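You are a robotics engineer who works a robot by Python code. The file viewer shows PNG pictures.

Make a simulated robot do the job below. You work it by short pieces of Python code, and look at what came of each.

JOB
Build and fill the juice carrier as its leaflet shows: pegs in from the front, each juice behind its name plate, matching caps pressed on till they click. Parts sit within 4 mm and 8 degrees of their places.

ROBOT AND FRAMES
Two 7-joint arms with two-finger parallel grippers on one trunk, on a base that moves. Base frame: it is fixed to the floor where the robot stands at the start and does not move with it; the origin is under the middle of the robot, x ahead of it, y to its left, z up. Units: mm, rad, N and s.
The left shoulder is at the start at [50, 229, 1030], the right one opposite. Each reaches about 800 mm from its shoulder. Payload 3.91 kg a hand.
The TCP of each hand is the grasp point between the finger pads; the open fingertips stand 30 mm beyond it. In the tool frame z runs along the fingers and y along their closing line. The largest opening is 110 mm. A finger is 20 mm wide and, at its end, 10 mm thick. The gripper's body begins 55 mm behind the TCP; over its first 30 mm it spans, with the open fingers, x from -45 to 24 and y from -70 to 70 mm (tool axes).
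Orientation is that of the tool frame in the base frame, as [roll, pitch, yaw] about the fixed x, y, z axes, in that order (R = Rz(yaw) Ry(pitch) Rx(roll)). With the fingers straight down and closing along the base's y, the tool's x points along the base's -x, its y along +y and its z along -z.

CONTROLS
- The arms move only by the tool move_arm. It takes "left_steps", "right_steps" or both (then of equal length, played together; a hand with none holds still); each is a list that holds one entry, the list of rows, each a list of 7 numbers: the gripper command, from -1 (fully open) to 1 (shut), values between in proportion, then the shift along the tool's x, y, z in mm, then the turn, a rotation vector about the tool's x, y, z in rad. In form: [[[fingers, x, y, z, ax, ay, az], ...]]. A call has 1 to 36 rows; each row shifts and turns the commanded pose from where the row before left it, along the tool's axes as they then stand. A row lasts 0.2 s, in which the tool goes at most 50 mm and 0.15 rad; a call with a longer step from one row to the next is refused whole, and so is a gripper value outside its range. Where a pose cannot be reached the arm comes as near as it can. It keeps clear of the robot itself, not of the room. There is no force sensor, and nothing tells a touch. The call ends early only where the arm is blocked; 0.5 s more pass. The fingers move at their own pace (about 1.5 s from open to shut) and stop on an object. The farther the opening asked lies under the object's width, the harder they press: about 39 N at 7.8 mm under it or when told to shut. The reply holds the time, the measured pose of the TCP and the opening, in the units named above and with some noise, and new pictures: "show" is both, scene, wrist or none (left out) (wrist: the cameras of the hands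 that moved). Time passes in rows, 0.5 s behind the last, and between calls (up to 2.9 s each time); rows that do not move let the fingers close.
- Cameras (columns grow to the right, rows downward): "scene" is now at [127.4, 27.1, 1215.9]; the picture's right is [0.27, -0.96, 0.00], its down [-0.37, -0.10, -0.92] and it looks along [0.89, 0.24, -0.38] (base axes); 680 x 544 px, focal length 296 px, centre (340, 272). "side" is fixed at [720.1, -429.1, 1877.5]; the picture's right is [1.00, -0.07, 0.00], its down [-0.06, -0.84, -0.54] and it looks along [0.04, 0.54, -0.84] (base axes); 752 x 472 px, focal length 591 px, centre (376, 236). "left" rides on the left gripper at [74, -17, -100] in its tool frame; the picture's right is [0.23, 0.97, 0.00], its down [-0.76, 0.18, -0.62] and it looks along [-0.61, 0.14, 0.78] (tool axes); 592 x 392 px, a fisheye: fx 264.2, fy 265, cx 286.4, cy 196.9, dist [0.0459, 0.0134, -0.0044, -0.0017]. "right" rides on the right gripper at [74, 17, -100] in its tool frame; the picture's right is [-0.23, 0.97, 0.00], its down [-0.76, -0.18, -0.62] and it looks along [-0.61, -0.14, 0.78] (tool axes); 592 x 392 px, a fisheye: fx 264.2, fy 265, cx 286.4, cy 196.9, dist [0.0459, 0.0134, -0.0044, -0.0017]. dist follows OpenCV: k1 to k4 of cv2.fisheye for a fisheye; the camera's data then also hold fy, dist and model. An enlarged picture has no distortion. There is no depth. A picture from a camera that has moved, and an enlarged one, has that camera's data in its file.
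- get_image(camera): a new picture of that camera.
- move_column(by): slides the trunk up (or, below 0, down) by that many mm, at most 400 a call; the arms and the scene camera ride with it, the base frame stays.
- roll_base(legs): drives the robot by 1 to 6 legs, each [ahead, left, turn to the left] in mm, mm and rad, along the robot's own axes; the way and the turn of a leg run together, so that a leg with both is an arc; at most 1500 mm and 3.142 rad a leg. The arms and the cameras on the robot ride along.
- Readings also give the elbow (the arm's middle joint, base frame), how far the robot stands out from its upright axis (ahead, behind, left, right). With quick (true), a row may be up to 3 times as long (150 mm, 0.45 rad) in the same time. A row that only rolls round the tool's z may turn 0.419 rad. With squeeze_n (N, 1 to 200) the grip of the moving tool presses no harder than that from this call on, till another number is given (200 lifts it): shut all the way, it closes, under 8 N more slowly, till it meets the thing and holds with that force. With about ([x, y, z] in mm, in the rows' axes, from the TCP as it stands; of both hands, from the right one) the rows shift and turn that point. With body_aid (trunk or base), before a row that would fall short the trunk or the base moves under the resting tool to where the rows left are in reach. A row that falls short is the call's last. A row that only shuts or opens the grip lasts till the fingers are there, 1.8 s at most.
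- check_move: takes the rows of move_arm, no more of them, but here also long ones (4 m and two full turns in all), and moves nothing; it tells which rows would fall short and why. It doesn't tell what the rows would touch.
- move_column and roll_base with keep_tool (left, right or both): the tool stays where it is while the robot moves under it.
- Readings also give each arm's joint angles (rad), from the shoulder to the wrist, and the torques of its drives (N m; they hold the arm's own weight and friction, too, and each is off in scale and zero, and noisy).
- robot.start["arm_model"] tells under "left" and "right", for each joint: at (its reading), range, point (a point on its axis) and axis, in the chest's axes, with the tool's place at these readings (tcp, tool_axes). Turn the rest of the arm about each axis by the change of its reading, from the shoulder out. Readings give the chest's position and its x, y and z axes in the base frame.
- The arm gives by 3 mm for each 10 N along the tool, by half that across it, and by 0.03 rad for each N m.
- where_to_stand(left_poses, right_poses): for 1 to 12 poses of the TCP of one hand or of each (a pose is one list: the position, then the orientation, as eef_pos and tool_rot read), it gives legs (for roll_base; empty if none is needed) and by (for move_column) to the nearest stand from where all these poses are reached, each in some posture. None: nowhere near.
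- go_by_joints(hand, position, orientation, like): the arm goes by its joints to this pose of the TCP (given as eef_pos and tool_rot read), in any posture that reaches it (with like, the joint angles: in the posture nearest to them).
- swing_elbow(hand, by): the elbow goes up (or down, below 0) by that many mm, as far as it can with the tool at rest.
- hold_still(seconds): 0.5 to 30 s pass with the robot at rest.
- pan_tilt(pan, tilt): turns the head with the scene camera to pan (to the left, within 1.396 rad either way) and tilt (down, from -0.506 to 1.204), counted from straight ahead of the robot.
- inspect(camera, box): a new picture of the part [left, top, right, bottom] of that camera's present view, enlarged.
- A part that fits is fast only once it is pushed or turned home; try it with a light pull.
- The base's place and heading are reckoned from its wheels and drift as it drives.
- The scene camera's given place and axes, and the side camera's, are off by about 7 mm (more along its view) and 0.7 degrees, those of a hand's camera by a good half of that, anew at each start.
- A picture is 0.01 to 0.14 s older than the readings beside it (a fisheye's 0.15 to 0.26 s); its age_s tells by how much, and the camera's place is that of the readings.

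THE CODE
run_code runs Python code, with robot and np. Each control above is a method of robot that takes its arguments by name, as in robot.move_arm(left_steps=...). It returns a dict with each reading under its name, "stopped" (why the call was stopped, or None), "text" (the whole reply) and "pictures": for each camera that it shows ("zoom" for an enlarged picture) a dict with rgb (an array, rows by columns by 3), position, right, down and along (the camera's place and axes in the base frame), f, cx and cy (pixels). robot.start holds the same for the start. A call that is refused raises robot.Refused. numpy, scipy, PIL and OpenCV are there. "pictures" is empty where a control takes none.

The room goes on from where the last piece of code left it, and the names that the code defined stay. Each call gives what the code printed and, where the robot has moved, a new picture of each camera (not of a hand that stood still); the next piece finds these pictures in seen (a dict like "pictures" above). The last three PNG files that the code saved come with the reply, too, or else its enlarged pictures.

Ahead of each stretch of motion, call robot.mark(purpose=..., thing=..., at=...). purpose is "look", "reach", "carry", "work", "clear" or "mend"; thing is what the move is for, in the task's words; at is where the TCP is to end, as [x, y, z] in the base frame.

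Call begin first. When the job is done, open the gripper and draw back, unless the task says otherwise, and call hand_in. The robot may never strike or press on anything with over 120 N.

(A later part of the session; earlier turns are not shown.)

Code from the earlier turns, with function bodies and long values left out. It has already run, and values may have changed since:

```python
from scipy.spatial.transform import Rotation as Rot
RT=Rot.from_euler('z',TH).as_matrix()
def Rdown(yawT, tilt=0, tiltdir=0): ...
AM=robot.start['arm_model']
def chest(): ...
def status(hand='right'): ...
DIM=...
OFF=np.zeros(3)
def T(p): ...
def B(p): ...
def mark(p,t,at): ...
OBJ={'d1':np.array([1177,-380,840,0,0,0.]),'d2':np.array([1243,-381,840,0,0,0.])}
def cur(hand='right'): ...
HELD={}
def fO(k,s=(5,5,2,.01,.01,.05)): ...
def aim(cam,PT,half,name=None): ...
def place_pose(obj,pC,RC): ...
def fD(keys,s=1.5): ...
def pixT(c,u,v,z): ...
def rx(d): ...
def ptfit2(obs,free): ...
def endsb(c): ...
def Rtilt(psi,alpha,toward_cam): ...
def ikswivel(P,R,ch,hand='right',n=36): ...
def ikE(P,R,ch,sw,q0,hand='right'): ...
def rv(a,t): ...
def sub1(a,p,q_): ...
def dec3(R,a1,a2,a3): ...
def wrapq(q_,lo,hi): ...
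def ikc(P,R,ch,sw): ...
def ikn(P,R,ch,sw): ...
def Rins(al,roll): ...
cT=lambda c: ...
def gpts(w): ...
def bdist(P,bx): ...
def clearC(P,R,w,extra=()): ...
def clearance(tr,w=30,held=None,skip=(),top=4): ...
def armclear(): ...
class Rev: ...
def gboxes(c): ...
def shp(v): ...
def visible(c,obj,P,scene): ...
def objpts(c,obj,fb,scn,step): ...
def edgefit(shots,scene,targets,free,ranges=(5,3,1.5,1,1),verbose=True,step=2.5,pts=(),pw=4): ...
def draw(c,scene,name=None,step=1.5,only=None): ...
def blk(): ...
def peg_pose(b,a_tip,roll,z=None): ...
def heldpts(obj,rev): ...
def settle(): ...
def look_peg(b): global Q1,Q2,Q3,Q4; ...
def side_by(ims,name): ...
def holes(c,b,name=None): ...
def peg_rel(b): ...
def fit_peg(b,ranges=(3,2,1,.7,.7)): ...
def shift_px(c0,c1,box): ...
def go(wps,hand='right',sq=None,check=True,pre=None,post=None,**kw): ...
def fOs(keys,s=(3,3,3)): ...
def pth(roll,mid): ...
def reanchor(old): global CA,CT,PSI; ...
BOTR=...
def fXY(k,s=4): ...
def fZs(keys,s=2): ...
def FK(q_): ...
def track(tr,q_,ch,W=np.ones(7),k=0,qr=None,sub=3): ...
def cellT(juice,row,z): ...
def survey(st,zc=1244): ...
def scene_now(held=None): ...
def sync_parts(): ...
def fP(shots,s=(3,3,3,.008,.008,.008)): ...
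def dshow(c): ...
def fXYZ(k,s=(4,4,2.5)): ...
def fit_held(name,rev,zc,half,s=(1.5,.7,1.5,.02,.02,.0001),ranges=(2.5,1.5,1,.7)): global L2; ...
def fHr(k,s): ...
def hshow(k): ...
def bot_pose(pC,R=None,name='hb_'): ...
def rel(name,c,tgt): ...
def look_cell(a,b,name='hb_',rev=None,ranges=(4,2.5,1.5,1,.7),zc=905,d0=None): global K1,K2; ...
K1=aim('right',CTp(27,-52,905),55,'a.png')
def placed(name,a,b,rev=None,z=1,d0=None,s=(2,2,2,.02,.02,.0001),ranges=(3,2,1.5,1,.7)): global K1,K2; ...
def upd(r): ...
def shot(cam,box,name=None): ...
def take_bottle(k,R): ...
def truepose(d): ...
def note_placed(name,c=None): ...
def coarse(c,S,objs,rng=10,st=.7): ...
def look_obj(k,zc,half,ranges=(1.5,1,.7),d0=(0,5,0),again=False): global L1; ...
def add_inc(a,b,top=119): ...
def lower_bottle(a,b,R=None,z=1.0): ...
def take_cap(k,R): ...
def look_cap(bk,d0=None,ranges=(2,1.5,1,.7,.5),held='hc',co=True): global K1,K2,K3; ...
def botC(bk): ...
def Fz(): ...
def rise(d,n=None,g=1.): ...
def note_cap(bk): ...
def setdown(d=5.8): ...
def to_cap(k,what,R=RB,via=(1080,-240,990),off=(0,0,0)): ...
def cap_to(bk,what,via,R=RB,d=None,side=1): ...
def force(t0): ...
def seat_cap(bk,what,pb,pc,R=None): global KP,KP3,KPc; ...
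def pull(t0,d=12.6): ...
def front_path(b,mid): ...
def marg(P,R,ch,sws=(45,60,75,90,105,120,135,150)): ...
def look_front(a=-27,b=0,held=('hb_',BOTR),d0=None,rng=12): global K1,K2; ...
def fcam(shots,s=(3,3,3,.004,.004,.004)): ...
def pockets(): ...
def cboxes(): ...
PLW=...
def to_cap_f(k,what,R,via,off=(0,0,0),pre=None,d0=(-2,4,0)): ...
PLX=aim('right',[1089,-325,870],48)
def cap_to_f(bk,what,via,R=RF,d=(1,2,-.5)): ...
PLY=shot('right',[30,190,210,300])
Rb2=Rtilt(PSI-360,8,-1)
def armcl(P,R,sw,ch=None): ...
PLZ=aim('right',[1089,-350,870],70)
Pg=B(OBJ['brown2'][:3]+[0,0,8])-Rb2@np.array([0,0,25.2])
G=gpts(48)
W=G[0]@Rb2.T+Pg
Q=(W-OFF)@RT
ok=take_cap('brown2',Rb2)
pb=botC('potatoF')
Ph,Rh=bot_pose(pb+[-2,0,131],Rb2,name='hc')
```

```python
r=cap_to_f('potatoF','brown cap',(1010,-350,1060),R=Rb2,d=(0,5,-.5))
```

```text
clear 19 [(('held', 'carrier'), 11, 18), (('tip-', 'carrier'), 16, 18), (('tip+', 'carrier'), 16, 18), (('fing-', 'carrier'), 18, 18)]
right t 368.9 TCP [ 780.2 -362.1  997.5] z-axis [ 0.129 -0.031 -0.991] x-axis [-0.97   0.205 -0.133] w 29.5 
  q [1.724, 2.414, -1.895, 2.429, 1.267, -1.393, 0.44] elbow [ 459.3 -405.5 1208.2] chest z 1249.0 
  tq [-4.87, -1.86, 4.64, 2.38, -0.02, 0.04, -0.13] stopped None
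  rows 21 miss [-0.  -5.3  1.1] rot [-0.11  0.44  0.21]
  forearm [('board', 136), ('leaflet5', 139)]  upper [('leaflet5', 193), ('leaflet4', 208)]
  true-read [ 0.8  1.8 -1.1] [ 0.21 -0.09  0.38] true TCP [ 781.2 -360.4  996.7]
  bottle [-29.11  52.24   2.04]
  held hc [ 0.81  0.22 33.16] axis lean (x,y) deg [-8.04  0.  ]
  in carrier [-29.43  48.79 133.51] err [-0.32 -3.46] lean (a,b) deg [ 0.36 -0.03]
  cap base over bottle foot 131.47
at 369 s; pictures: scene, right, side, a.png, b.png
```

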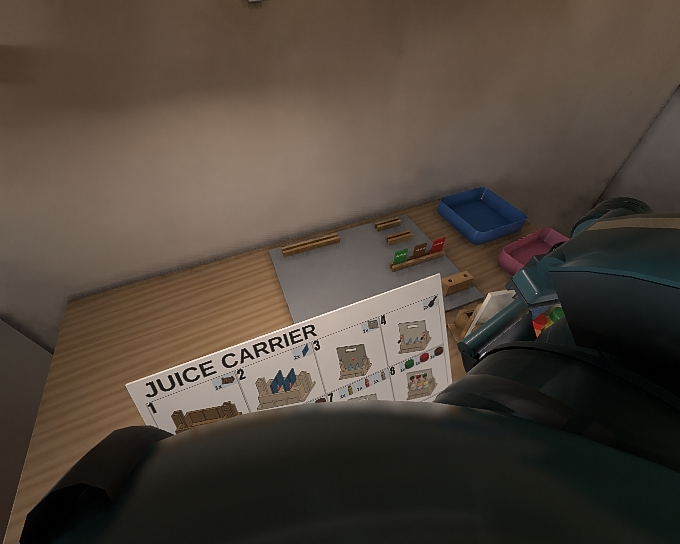

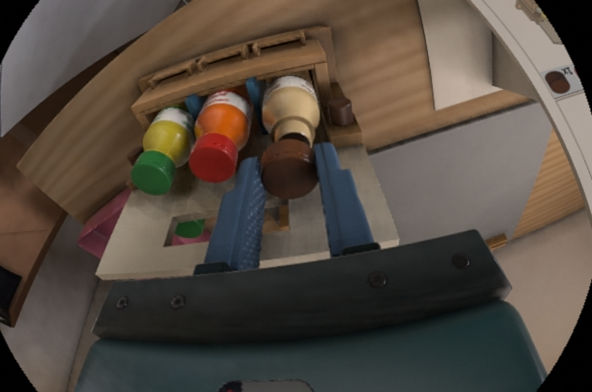

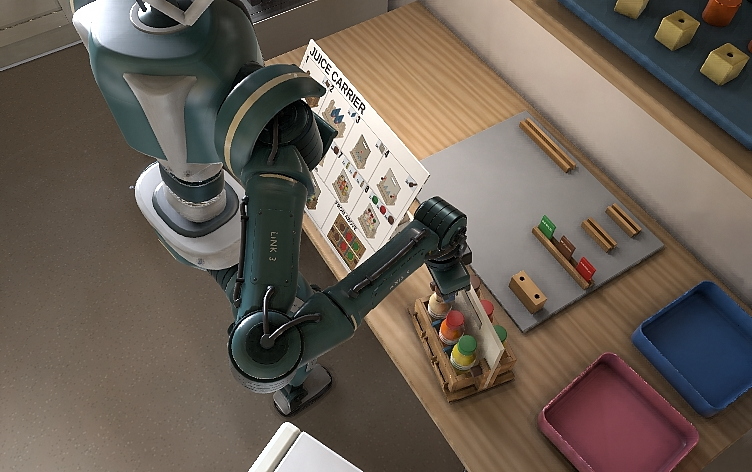

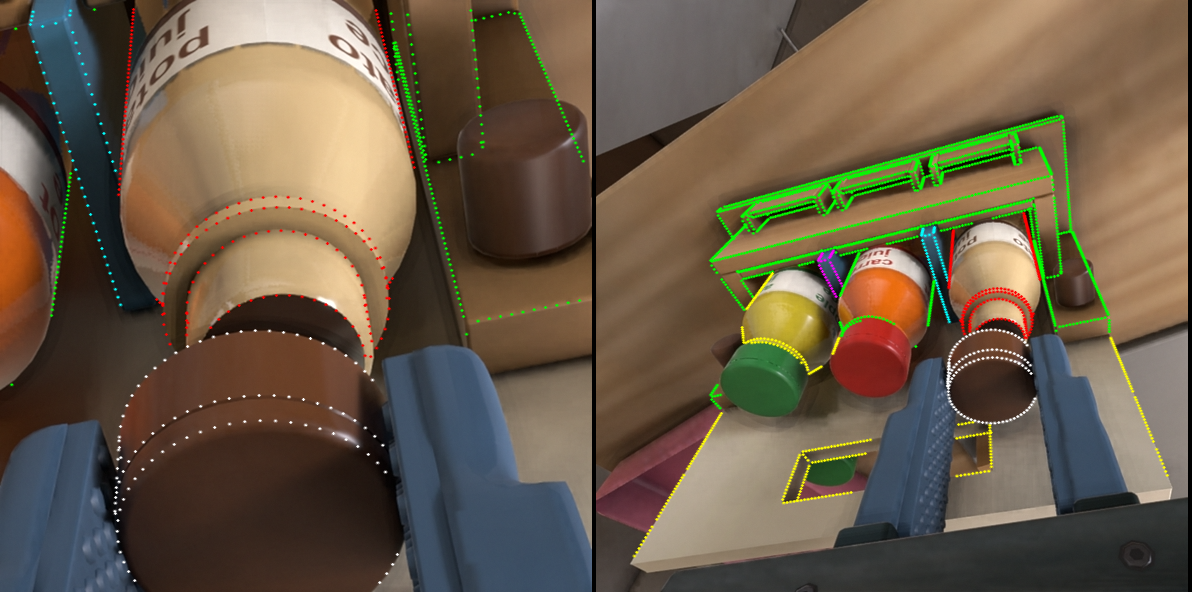

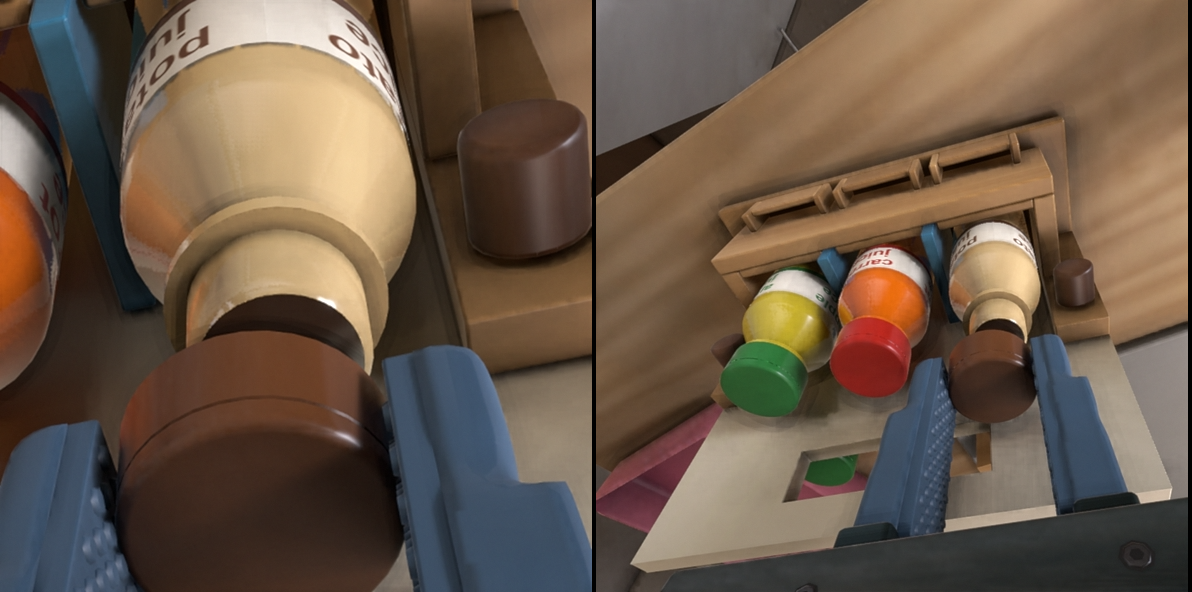

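```python
t0=seat_cap('potatoF','brown cap',*r,R=Rb2)
if t0 is not None: pull(t0)
```

```text
right t 370.4 TCP [ 781.7 -359.4  987. ] z-axis [ 0.141 -0.034 -0.989] x-axis [-0.966  0.212 -0.145] w 29.5 
  q [1.74, 2.412, -1.948, 2.426, 1.222, -1.368, 0.457] elbow [ 461.7 -405.3 1205.3] chest z 1248.7 
  tq [-5.05, -1.06, 4.25, 2.62, -0.07, 0.09, -0.1] stopped None
  rows 4 miss [-0.1 -1.6  1.5] rot [-0.24 -0.24 -0.26]
  true-read [ 1.1  0.7 -0.8] [0.17 0.03 0.42] true TCP [ 782.6 -358.6  986.3]
  bottle [-29.14  52.27   1.92]
  held hc [ 0.78  0.16 33.23] axis lean (x,y) deg [-8.06 -0.04]
  in carrier [-28.01  50.72 123.11] err [ 1.12 -1.55] lean (a,b) deg [-0.19 -0.04]
  cap base over bottle foot 121.19
right t 371.6 TCP [ 780.  -358.6  985.9] z-axis [ 0.141 -0.037 -0.989] x-axis [-0.966  0.213 -0.145] w 29.5 
  q [1.738, 2.414, -1.957, 2.429, 1.213, -1.361, 0.461] elbow [ 460.9 -403.9 1204. ] chest z 1248.8 
  tq [-5.18, -1.44, 4.41, 2.6, -0.02, 0.11, -0.11] stopped None
  rows 2 miss [-2.2 -1.3  1.5] rot [-0.32 -0.2  -0.31]
  true-read [ 1.6  1.1 -2. ] [0.29 0.04 0.46] true TCP [ 781.4 -357.6  983.9]
  bottle [-29.19  52.28   1.9 ]
  held hc [ 0.7   0.16 33.26] axis lean (x,y) deg [-8.09 -0.08]
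  in carrier [-29.33  51.43 120.68] err [-0.15 -0.85] lean (a,b) deg [-0.15 -0.04]
  cap base over bottle foot 118.78
right t 373.4 TCP [ 781.8 -358.2  975. ] z-axis [ 0.141 -0.036 -0.989] x-axis [-0.966  0.214 -0.146] w 29.5 
  q [1.676, 2.389, -1.979, 2.423, 1.19, -1.283, 0.49] elbow [ 462.7 -406.9 1219.7] chest z 1249.6 
  tq [-4.29, -1.45, 4.0, 3.1, 0.04, 0.0, -0.1] stopped None
  rows 5 miss [ 0.1 -1.1 -0.1] rot [-0.23 -0.21 -0.34]
F at 110: 0.4
right t 374.9 TCP [ 782.3 -358.1  970.4] z-axis [ 0.139 -0.038 -0.99 ] x-axis [-0.965  0.217 -0.144] w 29.5 
  q [1.674, 2.372, -2.005, 2.41, 1.171, -1.267, 0.506] elbow [ 467.2 -409.5 1218.6] chest z 1248.5 
  tq [-6.46, -0.58, 0.07, 1.39, 0.51, -0.22, -0.19] stopped None
  rows 7 miss [0.6 0.1 7.7] rot [-0.1   0.11 -0.22]
moved 4.6 F 16.9
  true-read [ 0.3  1.7 -1.6] [ 0.18 -0.46  0.66] true TCP [ 782.5 -356.4  968.9]
  bottle [-28.54  52.74   1.75]
  held hc [ 0.62  0.14 33.36] axis lean (x,y) deg [-8.15 -0.14]
  in carrier [-28.14  52.79 105.59] err [0.4  0.05] lean (a,b) deg [-0.58 -0.1 ]
  cap base over bottle foot 103.84
right t 376.9 TCP [ 781.  -358.7  976.5] z-axis [ 0.135 -0.035 -0.99 ] x-axis [-0.966  0.217 -0.139] w 29.5 
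  q [1.665, 2.377, -1.974, 2.416, 1.199, -1.279, 0.497] elbow [ 467.5 -409.  1219.3] chest z 1248.5 
  tq [-4.77, -1.38, 4.59, 2.8, 0.1, -0.16, -0.12] stopped None
  rows 6 miss [-1.5 -2.3 -5. ] rot [-0.03  0.77 -0.63]
rose 6.2 F -0.7
at 378 s; pictures: scene, right, side, a.png, b.png, c.png
```

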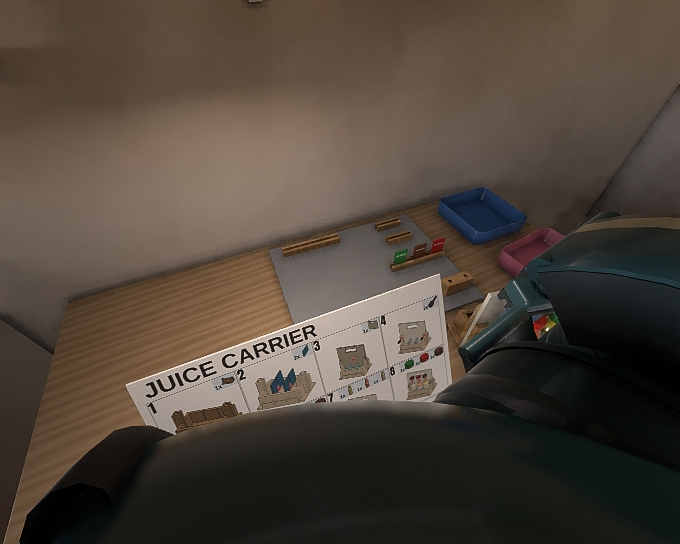

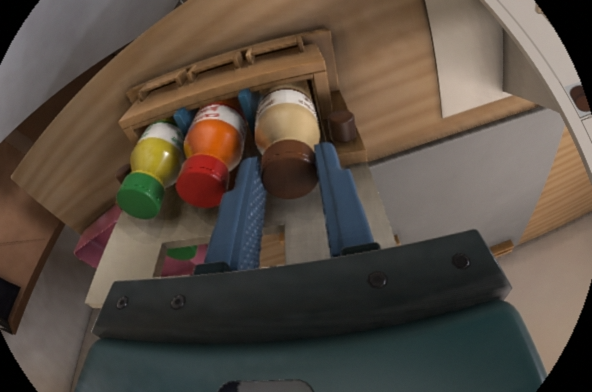

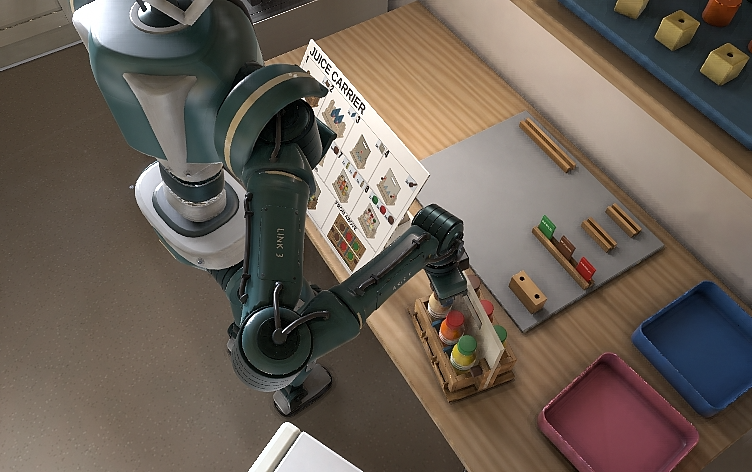

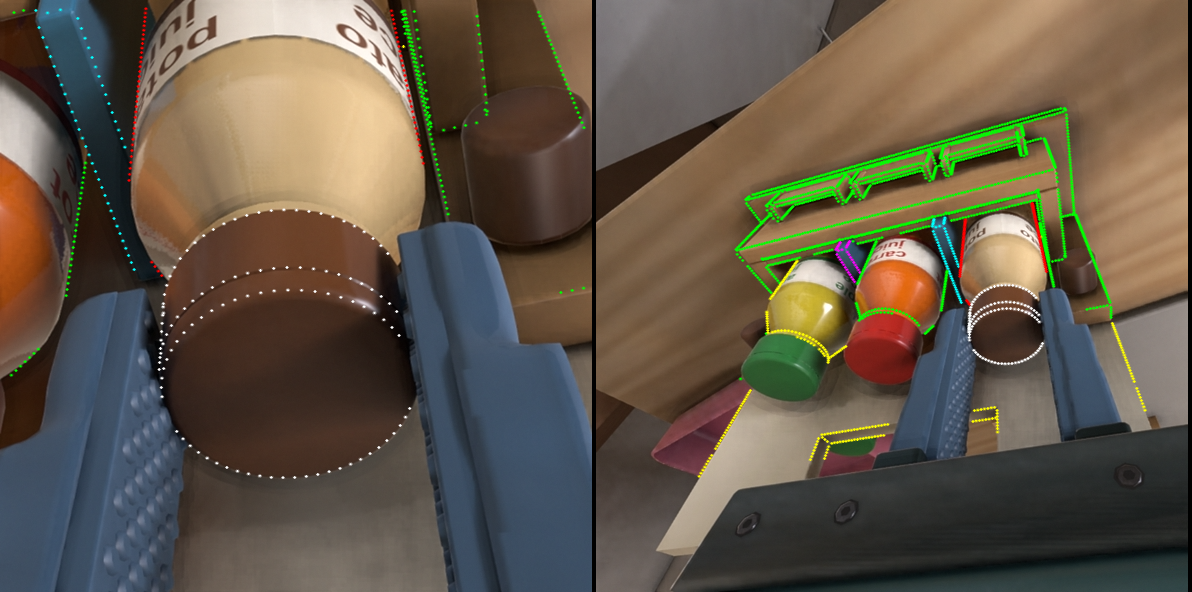

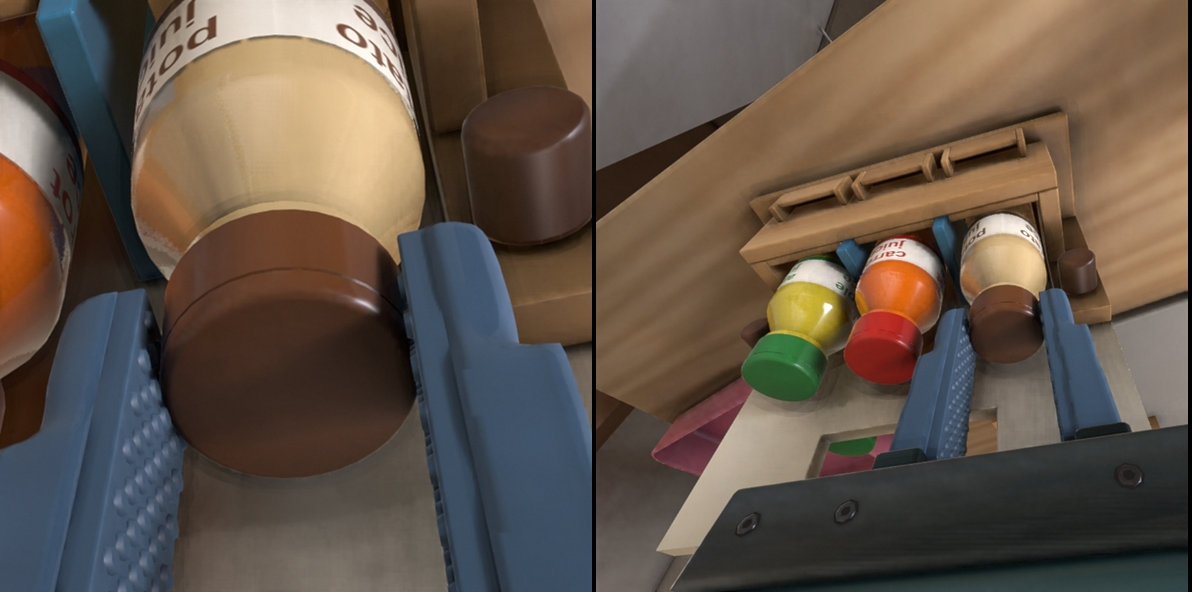

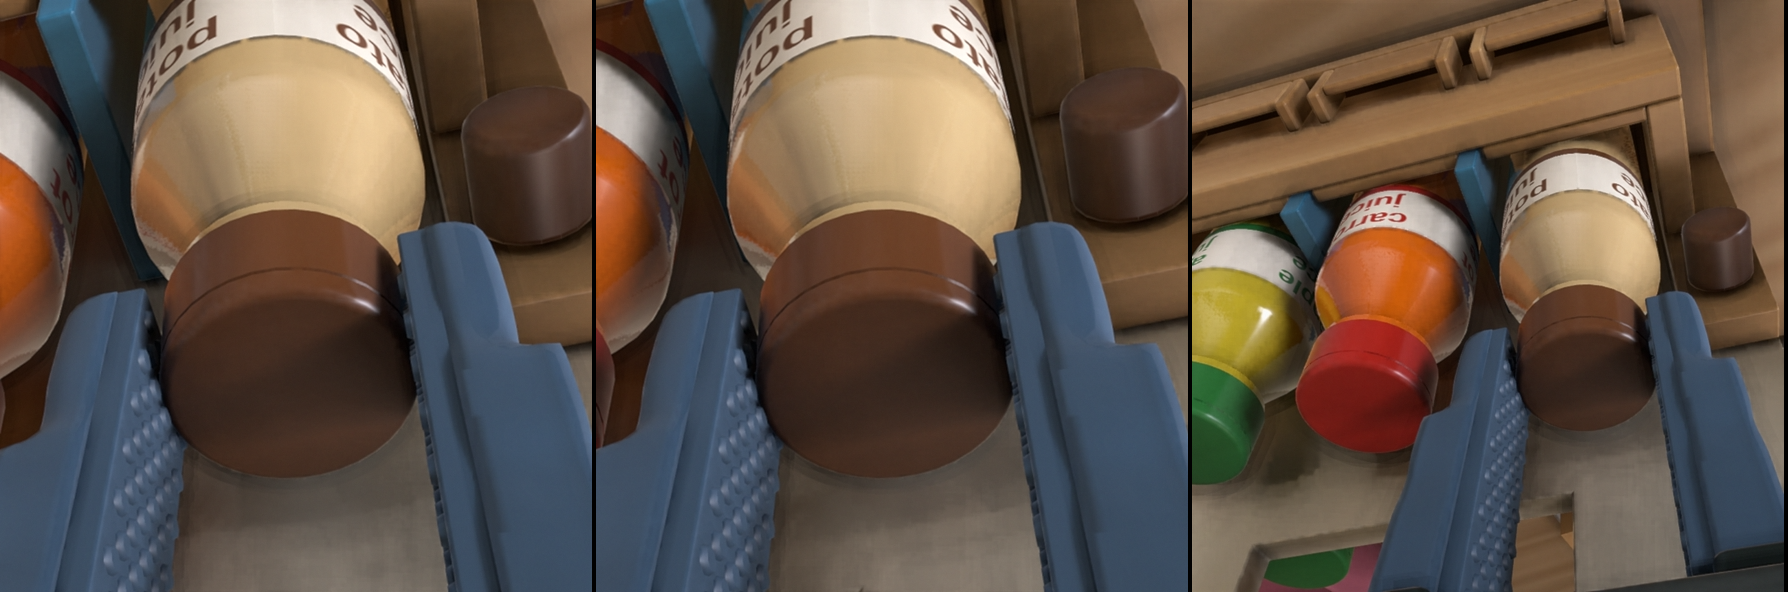

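```python
note_cap('potatoF');mark('clear','brown cap',T(cur()[0])-[0,0,7]);setdown(6.8);cur();truepose((1.2,1.3,-1));status()
r=None
look_cap('potatoF',d0=K1['_d'],held=None,co=False)
PLS2=aim('scene',[1089,-380,870],95);SV2=aim('side',[1089,-380,870],110)
side_by([PLW['rgb'],PLX['rgb'],PLY['rgb']],'a.png');side_by([PLS2['rgb'],SV2['rgb']],'c.png')
for n in 'BV4 BV1 P3_ PLV PLW PLX PLY PLZ PLS SV1'.split():
    c=globals()[n];print(n,c['cam'],c['ep'],np.round(T(c['position'])),c['rgb'].shape,round(c['f']),'_d' in c)
```

```text
right t 378.4 TCP [ 781.7 -357.   968.6] z-axis [ 0.133 -0.034 -0.991] x-axis [-0.966  0.218 -0.137] w 37.7 
  q [1.663, 2.368, -1.998, 2.407, 1.182, -1.262, 0.504] elbow [ 468.8 -410.9 1220.7] chest z 1248.5 
  tq [-4.83, -1.32, 4.36, 2.82, 0.02, 0.07, -0.13] stopped None
  true-read [ 1.1  1.1 -0.9] [ 0.2  -0.23  0.5 ] true TCP [ 781.6 -357.2  968.7]
  bottle [-27.54  51.71   1.76]
BV4 right 11 [ 875. -491.  995.] (592, 592, 3) 690 False
BV1 right 11 [ 875. -491.  995.] (592, 592, 3) 829 False
P3_ right 11 [ 877. -487.  942.] (592, 592, 3) 294 False
PLV right 14 [ 916. -184. 1096.] (592, 592, 3) 1039 False
PLW right 14 [ 976. -357. 1097.] (592, 592, 3) 656 True
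PLX right 14 [1041. -326.  990.] (592, 592, 3) 568 True
PLY right 14 [ 939. -229.  991.] (592, 592, 3) 525 True
PLZ right 14 [1118. -188. 1025.] (592, 592, 3) 292 True
PLS scene 14 [ 649.   38. 1393.] (544, 680, 3) 2821 False
SV1 side 11 [ 436. -710. 1878.] (472, 752, 3) 3528 False
at 379 s; pictures: scene, right, side, b.png, a.png, c.png
```

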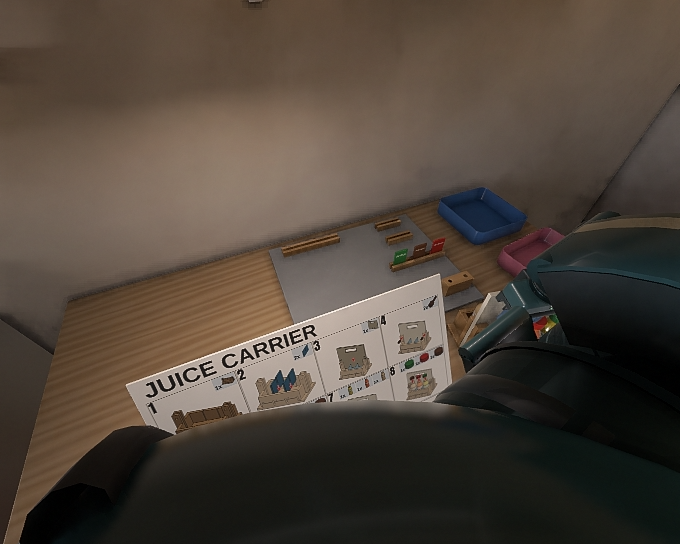

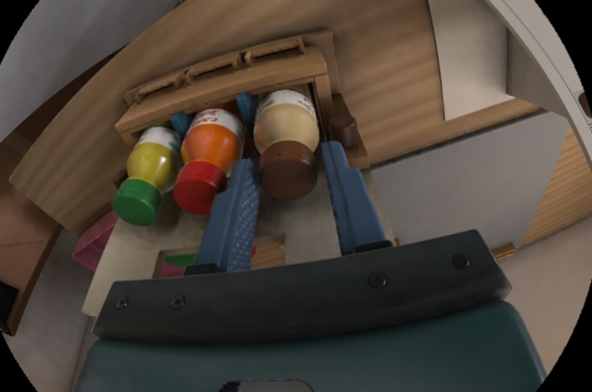

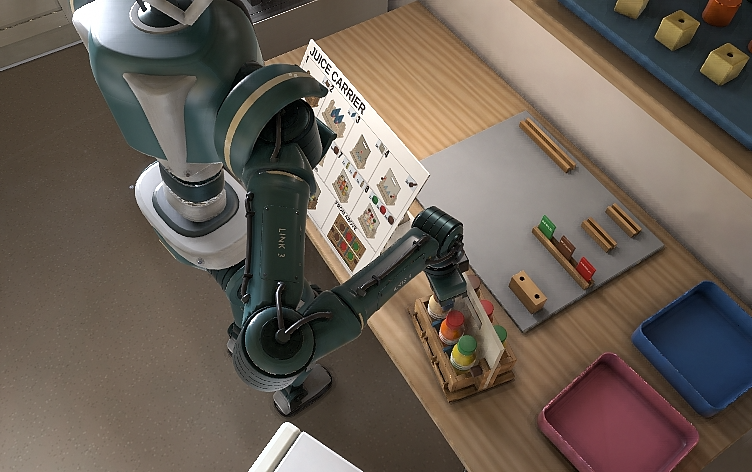

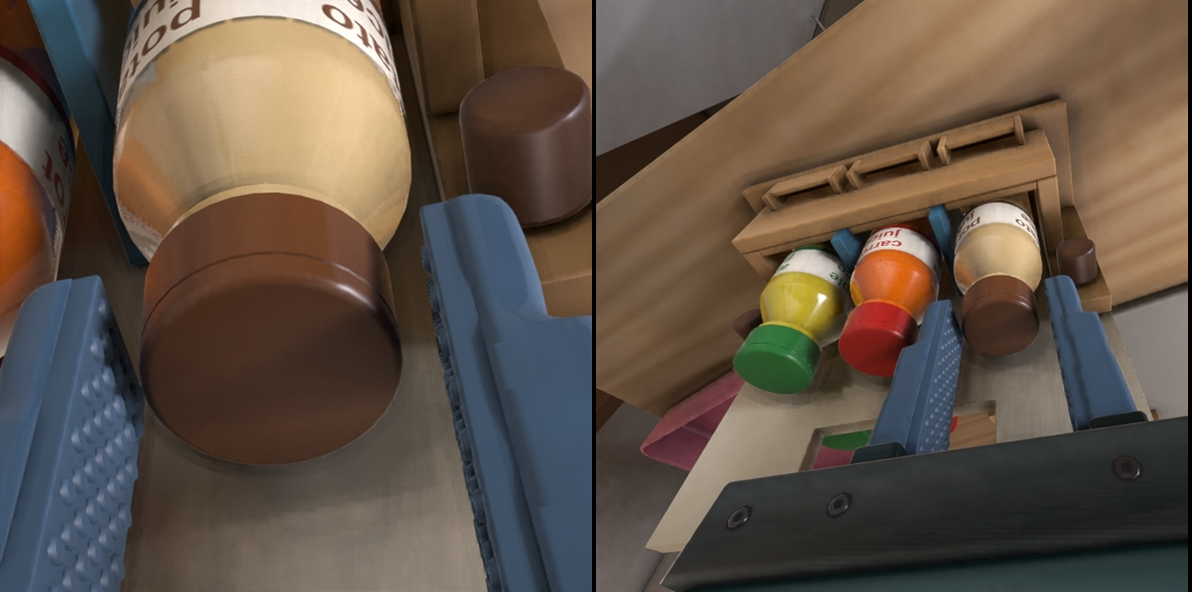

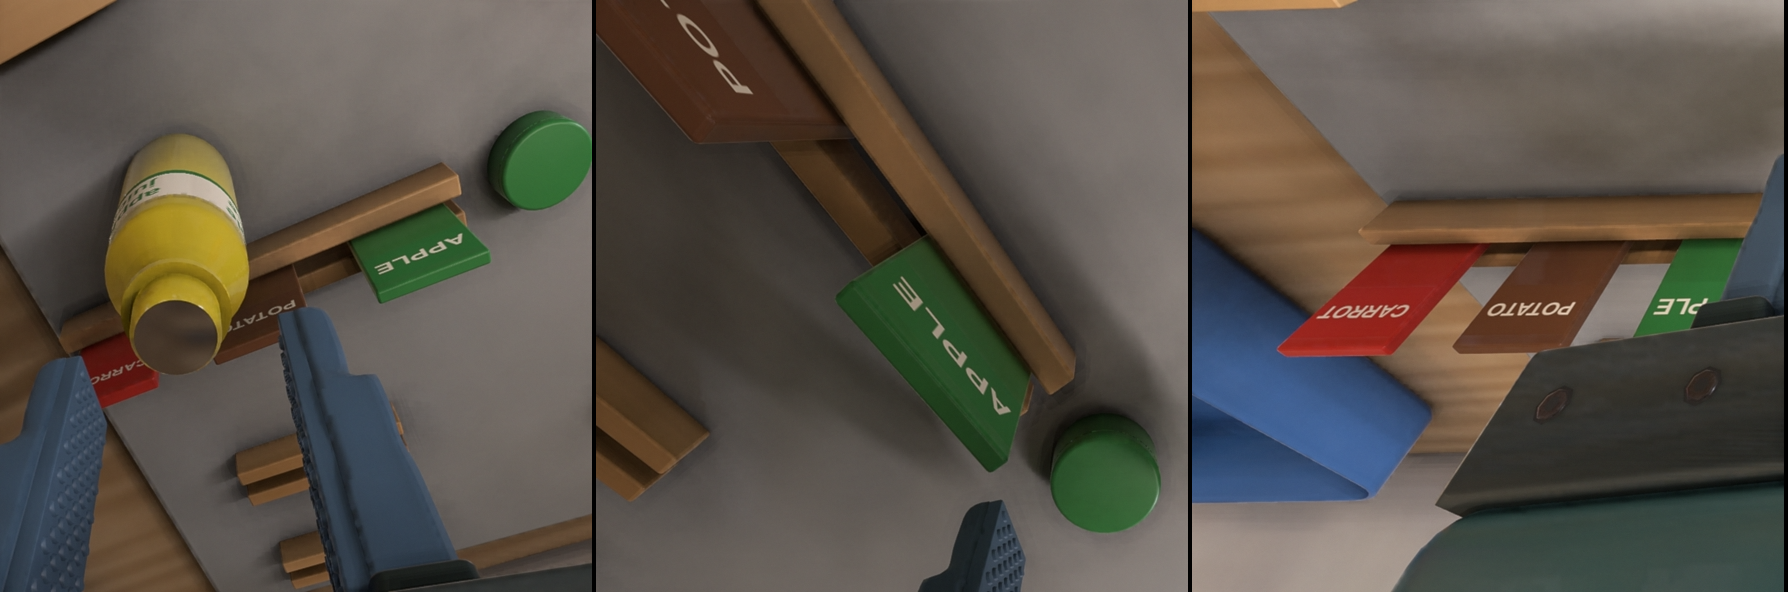

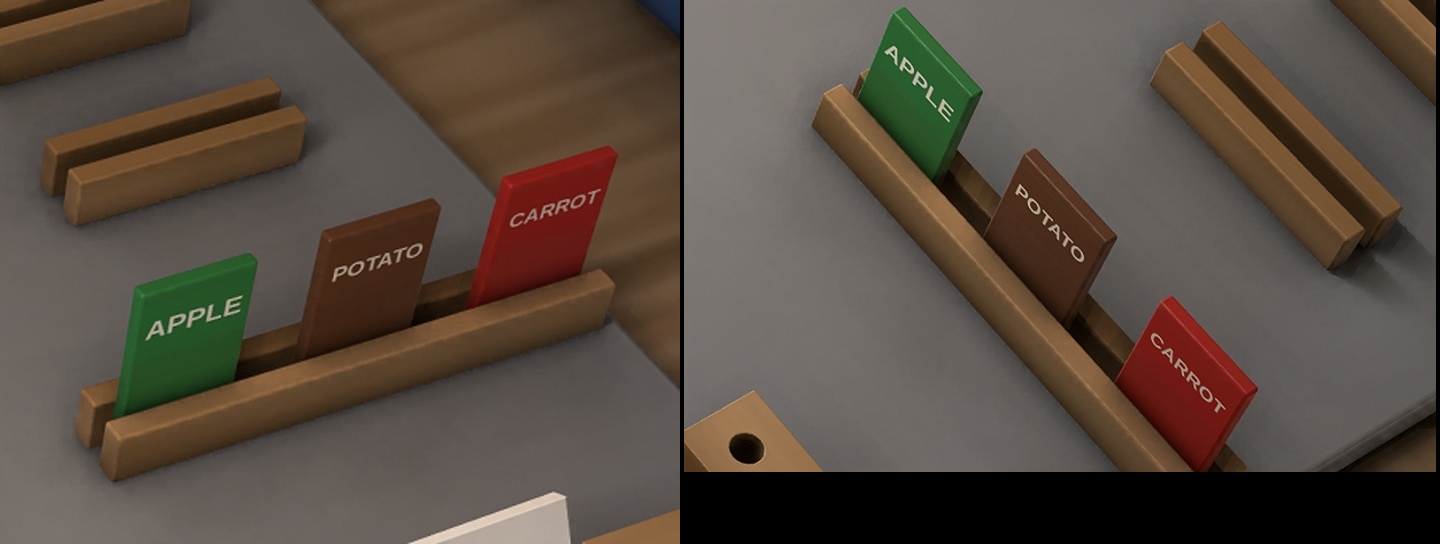

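```python
DIM.update(lw=18.,lt=2.,lH=62.,rL=84.,rg=2.8,ro=10.,rH=18.)
def plate(): return [(-DIM['lt'],DIM['lt'],-DIM['lw'],DIM['lw'],-DIM['lH'],0)]
def rack(): return [(-DIM['ro'],-DIM['rg'],-DIM['rL'],DIM['rL'],0,DIM['rH']),(DIM['rg'],DIM['ro'],-DIM['rL'],DIM['rL'],0,DIM['rH'])]
OBJ['lA']=np.array([1089,-322,895,0,0,0.]);OBJ['lP']=np.array([1089,-380,895,0,0,0.]);OBJ['lC']=np.array([1089,-438,895,0,0,0.]);OBJ['rk']=np.array([1089,-380,832.5,0,0,0.])
TL='(-lt,lw,0)';TR='(-lt,-lw,0)'
obs=[(PLS2,'lA',TL,(135,292)),(PLS2,'lA',TR,(256,262)),(PLS2,'lP',TL,(322,235)),(PLS2,'lP',TR,(439,207)),(PLS2,'lC',TL,(503,183)),(PLS2,'lC',TR,(616,153)),
(PLS2,'rk','(-ro,rL,0)',(116,480)),(PLS2,'rk','(-ro,rL,rH)',(118,441)),(PLS2,'rk','(-ro,-rL,rH)',(613,283)),(PLS2,'rk','(-ro,-rL,0)',(604,322)),
(SV2,'lA',TL,(212,10)),(SV2,'lA',TR,(291,96)),(SV2,'lP',TL,(341,153)),(SV2,'lP',TR,(425,241)),(SV2,'lC',TL,(477,301)),(SV2,'lC',TR,(565,395)),
(PLW,'lA',TL,(488,253)),(PLW,'lA',TR,(381,291)),(PLX,'lA',TL,(407,455)),(PLX,'lA',TR,(255,282)),(PLY,'lC',TR,(86,349)),(PLY,'lC',TL,(196,351)),(PLY,'lP',TR,(261,347)),
(PLW,'rk','(-ro,rL,0)',(443,165)),(PLW,'rk','(-ro,rL,rH)',(460,186)),(PLY,'rk','(-ro,-rL,0)',(200,203)),(PLY,'rk','(-ro,-rL,rH)',(166,231))]
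obs=[(c,o,p,np.array(uv,float)) for c,o,p,uv in obs]
fc1=fcam([PLS2],(5,5,5,.005,.005,.005));fc2=fcam([SV2],(5,5,5,.005,.005,.005))
fr=[fO(k,(10,10,10,.002,.002,.05)) for k in('lA','lP','lC')]+[fO('rk',(10,10,.3,.001,.001,.05)),fD(['lw','rL','rH'],4),fc1,fc2]
d=ptfit2(obs,fr);print(np.round(d[-12:],3))
print({k:np.round(OBJ[k],2) for k in('lA','lP','lC','rk')},{k:round(DIM[k],1) for k in('lw','rL','rH')})
SP={'lA':plate,'lP':plate,'lC':plate,'rk':rack}
side_by([draw(c,SP) for c in(PLW,PLX,PLY)],'a.png');side_by([draw(c,SP) for c in(PLS2,SV2,PLZ)],'b.png')
```

```text
res px [  3.3   5.3  -2.7   2.    3.7   2.4  -2.1  -1.    2.6  -0.4  -3.1  -0.4  -5.2  -3.2  -0.6  -4.7   4.1  -1.   -0.1   0.6   1.8   0.3  -1.9   0.4
   3.2  -1.8  -2.5   0.6   2.8  -0.3  -3.4   0.7   7.5 -12.6   1.5  -9.1  -6.9   6.1  -8.6  -2.3   1.4   0.9  -1.7  -0.9   0.7   0.8  -2.1  -0.4
  -5.4  -9.1   2.3  -0.4   2.4   0.1]
[-2.247  5.289 -4.211  0.002 -0.011 -0.007 -3.148  4.562 -4.831  0.003  0.003 -0.008]
{'lA': array([1083.  , -319.62,  894.78,   -0.  ,    0.  ,   -0.05]), 'lP': array([1081.57, -377.61,  895.56,   -0.  ,    0.  ,   -0.05]), 'lC': array([1080.08, -435.61,  895.45,   -0.  ,    0.  ,   -0.06]), 'rk': array([1083.73, -381.45,  832.62,   -0.  ,    0.  ,   -0.04])} {'lw': 17.5, 'rL': 82.2, 'rH': 16.0}
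at 379 s; pictures: a.png
```

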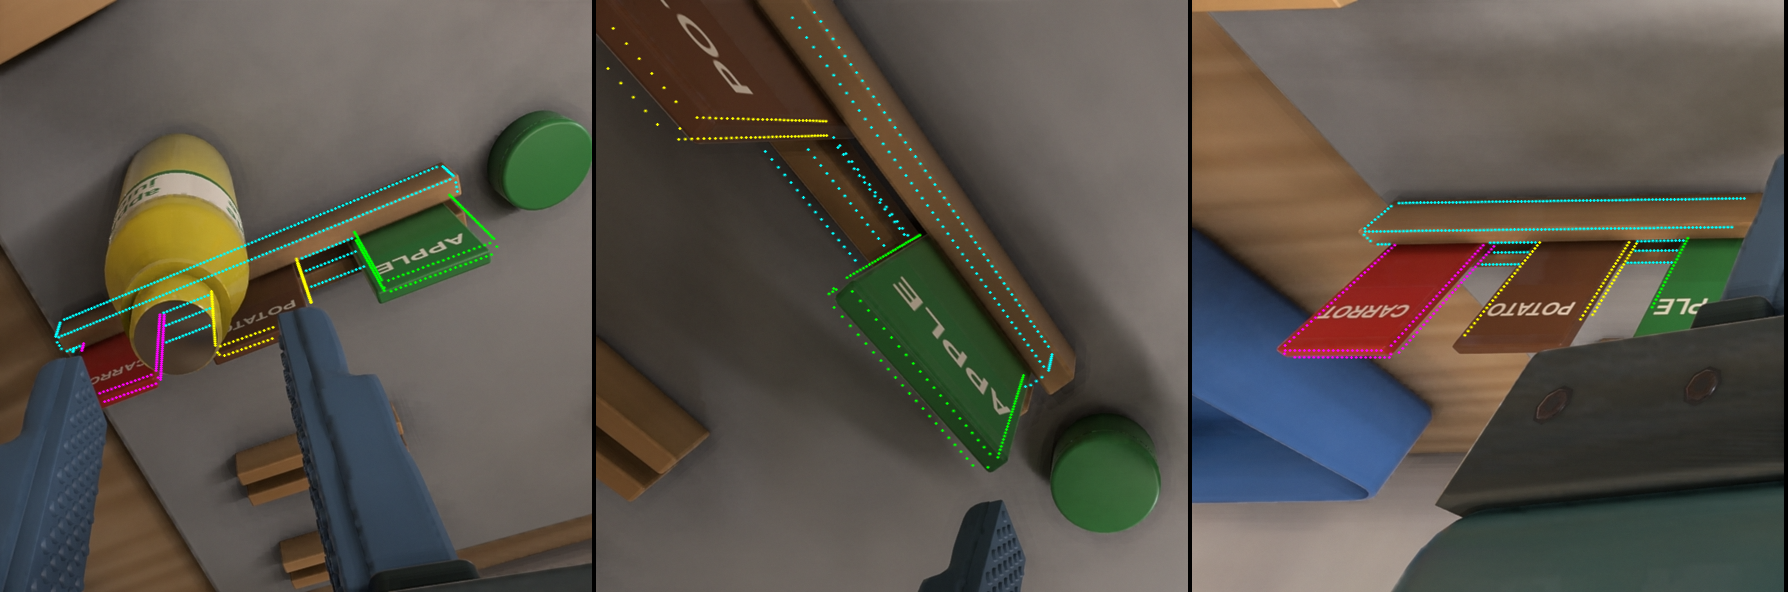

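```python
hs=[fP([c],(1.5,1.5,1.5,.004,.004,.004)) for c in(PLW,PLX,PLY)]
fr=[fO(k,(10,10,10,.002,.01,.05)) for k in('lA','lP','lC')]+[fO('rk',(10,10,.3,.001,.001,.05)),fD(['lw','rL','rH','ro'],3),fc1,fc2]+hs
d=ptfit2(obs,fr)
hs=[fP([c],(1.5,1.5,1.5,.004,.004,.004)) for c in(PLW,PLX,PLY,PLZ)]
fr=[fO(k,(3,3,3,.002,.02,.03)) for k in('lA','lP','lC')]+[fO('rk',(3,3,.3,.001,.001,.02)),fD(['lw','lt','rL','rH','ro','rg'],1.5),fc1,fc2]+hs
BOT_=dict(SP);PLW['scene']=dict(SP,apple2=BOTR)
d=edgefit([PLW,PLX,PLY,PLZ,PLS2,SV2],SP,list(SP),fr,ranges=(2,1.5,1,.8),step=4,pts=obs,pw=2)
print({k:(np.round(OBJ[k][:3],2),np.round(np.degrees(OBJ[k][3:]),2)) for k in('lA','lP','lC','rk')},{k:round(DIM[k],2) for k in('lw','lt','rL','rH','ro','rg')})
side_by([draw(c,SP) for c in(PLW,PLX,PLY)],'a.png');side_by([draw(c,SP) for c in(PLS2,SV2,PLZ)],'d.png')
```

```text
res px [ 2.3  3.3 -1.6 -1.1  1.9  2.2 -1.4 -1.7  1.6 -0.2 -1.7 -0.9 -3.2 -0.8  1.2 -1.7  2.2 -0.  -1.6  0.9  0.4  0.  -0.5  1.1  2.  -2.3 -1.6  1.6  1.7
 -1.5 -1.9  1.   3.5 -0.3 -1.5  2.7 -1.2  2.   0.7 -1.4  0.4  0.3 -0.6 -1.7  0.2  0.   0.6  3.  -3.1 -6.  -0.   0.6  0.3  0.8]
   [('right', 'lA', 132, 0.19), ('right', 'lP', 51, 0.35), ('right', 'lC', 32, 0.49), ('right', 'rk', 258, 0.29), ('right', 'lA', 100, 0.24), ('right', 'lP', 63, 0.13), ('right', 'rk', 192, 0.09), ('right', 'lA', 19, 0.07), ('right', 'lP', 64, 0.19), ('right', 'lC', 120, 0.2), ('right', 'rk', 303, 0.34), ('right', 'lA', 101, 0.46), ('right', 'lP', 96, 0.33), ('right', 'lC', 68, 0.3), ('right', 'rk', 308, 0.18), ('scene', 'lA', 108, 0.21), ('scene', 'lP', 115, 0.13), ('scene', 'lC', 119, 0.21), ('scene', 'rk', 405, 0.37), ('side', 'lA', 123, 0.07), ('side', 'lP', 128, 0.09), ('side', 'lC', 121, 0.06), ('side', 'rk', 340, 0.25)]
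{'lA': (array([1085.1 , -321.01,  891.35]), array([-0.03,  0.82, -1.92])), 'lP': (array([1083.5 , -379.18,  891.09]), array([-0.03,  0.99, -2.21])), 'lC': (array([1081.67, -437.08,  891.28]), array([-0.07,  0.6 , -2.5 ])), 'rk': (array([1081.87, -378.27,  832.67]), array([-0.04, -0.  , -1.86]))} {'lw': 17.83, 'lt': 1.73, 'rL': 80.77, 'rH': 16.06, 'ro': 10.55, 'rg': 3.36}
at 379 s; pictures: a.png
```

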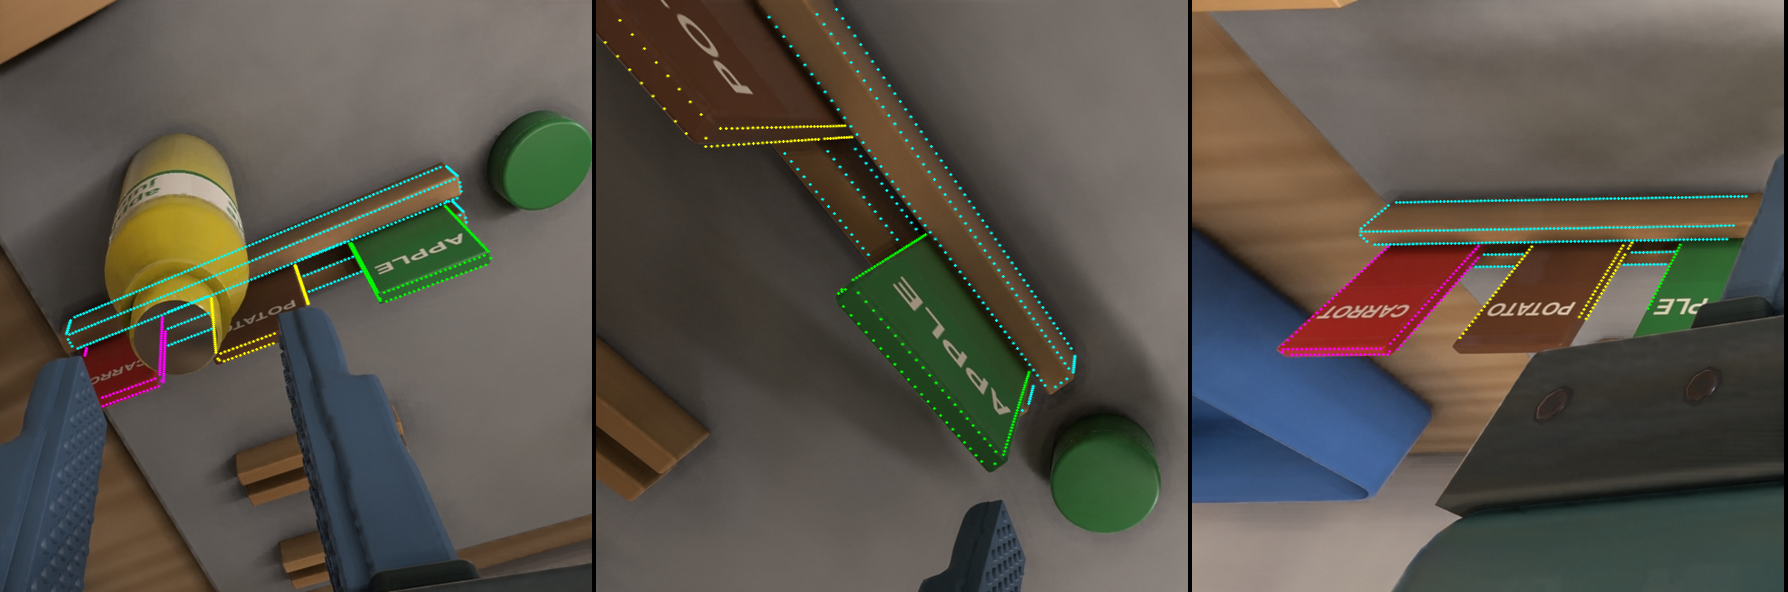

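```python
DIM['lH']=59.
def plate_held(al,g=7.5,x0=0.):
    """plate top centre and axes in the tool; plate's x = carrier's a"""
    R=RT.T@Rtilt(-360,al,-1) if al else RT.T@Rdown(-360);return np.r_[np.array([x0,0,30.])+R.T@[0,0,g],Rot.from_matrix(R.T).as_rotvec()]
def platepts():
    h=HELD['hl'];g=np.stack(np.meshgrid([-2,2],np.linspace(-18,18,7),np.linspace(-DIM['lH'],0,11)),-1).reshape(-1,3);return g@Rot.from_rotvec(h[3:]).as_matrix().T+h[:3]
ch=chest();Ssh=ch[0]+ch[1]@AM['right']['point'][1]
for al in (0,8,12,16,20):
    HELD['hl']=plate_held(al);print('alpha',al,np.round(HELD['hl'][:3],1))
    for b in (52.5,0,-52.5):
        for z in (59,100):
            P_,R_=place_pose('hl',[-65.2,b,z],np.eye(3));print('  ',b,z,T(P_),round(np.linalg.norm(P_-190*R_[:,2]-Ssh)),marg(P_,R_,ch,(75,90,105,120)))
    P_,R_=place_pose('hl',[-65.2,0,59],np.eye(3));clearance([(P_,R_,0)],44,top=7)
```

```text
alpha 0 [ 0.   0.  22.5]
   52.5 59 [ 750.6 -349.7  911.7] 277 75:-0.02(q2) 90:0.13(q2) 105:0.18(q4) 120:0.18(q4)
   52.5 100 [ 750.6 -349.7  952.7] 257 75:0.01(q2) 90:0.11(q4) 105:0.11(q4) 120:0.11(q4)
   0 59 [ 739.6 -401.   911.7] 312 75:-0.06(q2) 90:0.08(q2) 105:0.21(q2) 120:0.31(q4)
   0 100 [ 739.6 -401.   952.7] 295 75:-0.03(q2) 90:0.08(q2) 105:0.18(q2) 120:0.25(q4)
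   -52.5 59 [ 728.5 -452.4  911.7] 352 75:-0.05(q2) 90:0.06(q2) 105:0.18(q2) 120:0.28(q2)
   -52.5 100 [ 728.5 -452.4  952.7] 337 75:-0.02(q2) 90:0.06(q2) 105:0.15(q2) 120:0.22(q2)
  clear 1 [(('tip+', 'carrier'), 2, 0), (('tip-', 'carrier'), 2, 0), (('fing-', 'carrier'), 5, 0), (('fing+', 'carrier'), 5, 0), (('body', 'carrier'), 14, 0), (('box', 'carrier'), 15, 0), (('wrist', 'carrier'), 25, 0)]
alpha 8 [-1.   0.  22.6]
   52.5 59 [ 746.5 -348.8  911.4] 262 75:-0.16(q2) 90:0.00(q2) 105:0.12(q4) 120:0.12(q4)
   52.5 100 [ 746.5 -348.8  952.4] 241 75:-0.12(q2) 90:0.01(q2) 105:0.05(q4) 120:0.05(q4)
   0 59 [ 735.5 -400.2  911.4] 299 75:-0.18(q2) 90:-0.04(q2) 105:0.09(q2) 120:0.22(q2)
   0 100 [ 735.5 -400.2  952.4] 281 75:-0.15(q2) 90:-0.04(q2) 105:0.06(q2) 120:0.15(q2)
   -52.5 59 [ 724.4 -451.5  911.4] 340 75:-0.16(q2) 90:-0.05(q2) 105:0.07(q2) 120:0.18(q2)
   -52.5 100 [ 724.4 -451.5  952.4] 324 75:-0.13(q2) 90:-0.05(q2) 105:0.04(q2) 120:0.12(q2)
  clear 1 [(('tip+', 'carrier'), 2, 0), (('tip-', 'carrier'), 2, 0), (('fing+', 'carrier'), 8, 0), (('fing-', 'carrier'), 8, 0), (('body', 'carrier'), 18, 0), (('box', 'carrier'), 30, 0), (('wrist', 'carrier'), 44, 0)]
alpha 12 [-1.6  0.  22.7]
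   52.5 59 [ 744.5 -348.4  911. ] 256 75:-0.23(q2) 90:-0.07(q2) 105:0.09(q2) 120:0.10(q4)
   52.5 100 [ 744.5 -348.4  952. ] 234 75:-0.20(q2) 90:-0.06(q2) 105:0.03(q4) 120:0.03(q4)
   0 59 [ 733.5 -399.7  911. ] 294 75:-0.24(q2) 90:-0.11(q2) 105:0.03(q2) 120:0.16(q2)
   0 100 [ 733.5 -399.7  952. ] 275 75:-0.21(q2) 90:-0.11(q2) 105:0.00(q2) 120:0.10(q2)
   -52.5 59 [ 722.4 -451.   911. ] 336 75:-0.21(q2) 90:-0.10(q2) 105:0.02(q2) 120:0.13(q2)
   -52.5 100 [ 722.4 -451.   952. ] 319 75:-0.19(q2) 90:-0.10(q2) 105:-0.01(q2) 120:0.08(q2)
  clear 1 [(('tip+', 'carrier'), 2, 0), (('tip-', 'carrier'), 2, 0), (('fing-', 'carrier'), 10, 0), (('fing+', 'carrier'), 10, 0), (('body', 'carrier'), 22, 0), (('box', 'carrier'), 35, 0), (('wrist', 'carrier'), 54, 0)]
alpha 16 [-2.1  0.  22.8]
   52.5 59 [ 742.5 -348.   910.5] 252 75:-0.30(q2) 90:-0.14(q2) 105:0.02(q2) 120:0.09(q4)
   52.5 100 [ 742.5 -348.   951.5] 229 75:-0.27(q2) 90:-0.14(q2) 105:-0.01(q2) 120:0.01(q4)
   0 59 [ 731.5 -399.3  910.5] 290 75:-0.30(q2) 90:-0.17(q2) 105:-0.03(q2) 120:0.11(q2)
   0 100 [ 731.5 -399.3  951.5] 271 75:-0.28(q2) 90:-0.17(q2) 105:-0.06(q2) 120:0.05(q2)
   -52.5 59 [ 720.4 -450.6  910.5] 333 75:-0.27(q2) 90:-0.16(q2) 105:-0.04(q2) 120:0.09(q2)
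   -52.5 100 [ 720.4 -450.6  951.5] 316 75:-0.24(q2) 90:-0.16(q2) 105:-0.06(q2) 120:0.03(q2)
  clear 1 [(('tip-', 'carrier'), 2, 0), (('tip+', 'carrier'), 2, 0), (('fing-', 'carrier'), 11, 0), (('fing+', 'carrier'), 11, 0), (('body', 'carrier'), 27, 0), (('box', 'carrier'), 38, 0), (('tip+', 'table'), 56, 0)]
alpha 20 [-2.6  0.  23. ]
   52.5 59 [ 740.6 -347.6  909.9] 250 75:-0.38(q2) 90:-0.22(q2) 105:-0.05(q2) 120:0.08(q4)
   52.5 100 [ 740.6 -347.6  950.9] 226 75:-0.35(q2) 90:-0.21(q2) 105:-0.08(q2) 120:-0.00(q4)
   0 59 [ 729.5 -398.9  909.9] 288 75:-0.37(q2) 90:-0.23(q2) 105:-0.09(q2) 120:0.05(q2)
   0 100 [ 729.5 -398.9  950.9] 268 75:-0.34(q2) 90:-0.23(q2) 105:-0.12(q2) 120:-0.00(q2)
   -52.5 59 [ 718.5 -450.2  909.9] 331 75:-0.32(q2) 90:-0.21(q2) 105:-0.09(q2) 120:0.04(q2)
   -52.5 100 [ 718.5 -450.2  950.9] 313 75:-0.30(q2) 90:-0.21(q2) 105:-0.11(q2) 120:-0.01(q2)
  clear 1 [(('tip-', 'carrier'), 3, 0), (('tip+', 'carrier'), 3, 0), (('fing-', 'carrier'), 13, 0), (('fing+', 'carrier'), 13, 0), (('body', 'carrier'), 31, 0), (('box', 'carrier'), 41, 0), (('tip+', 'table'), 56, 0)]
at 379 s; pictures: none, as the robot has not moved
```

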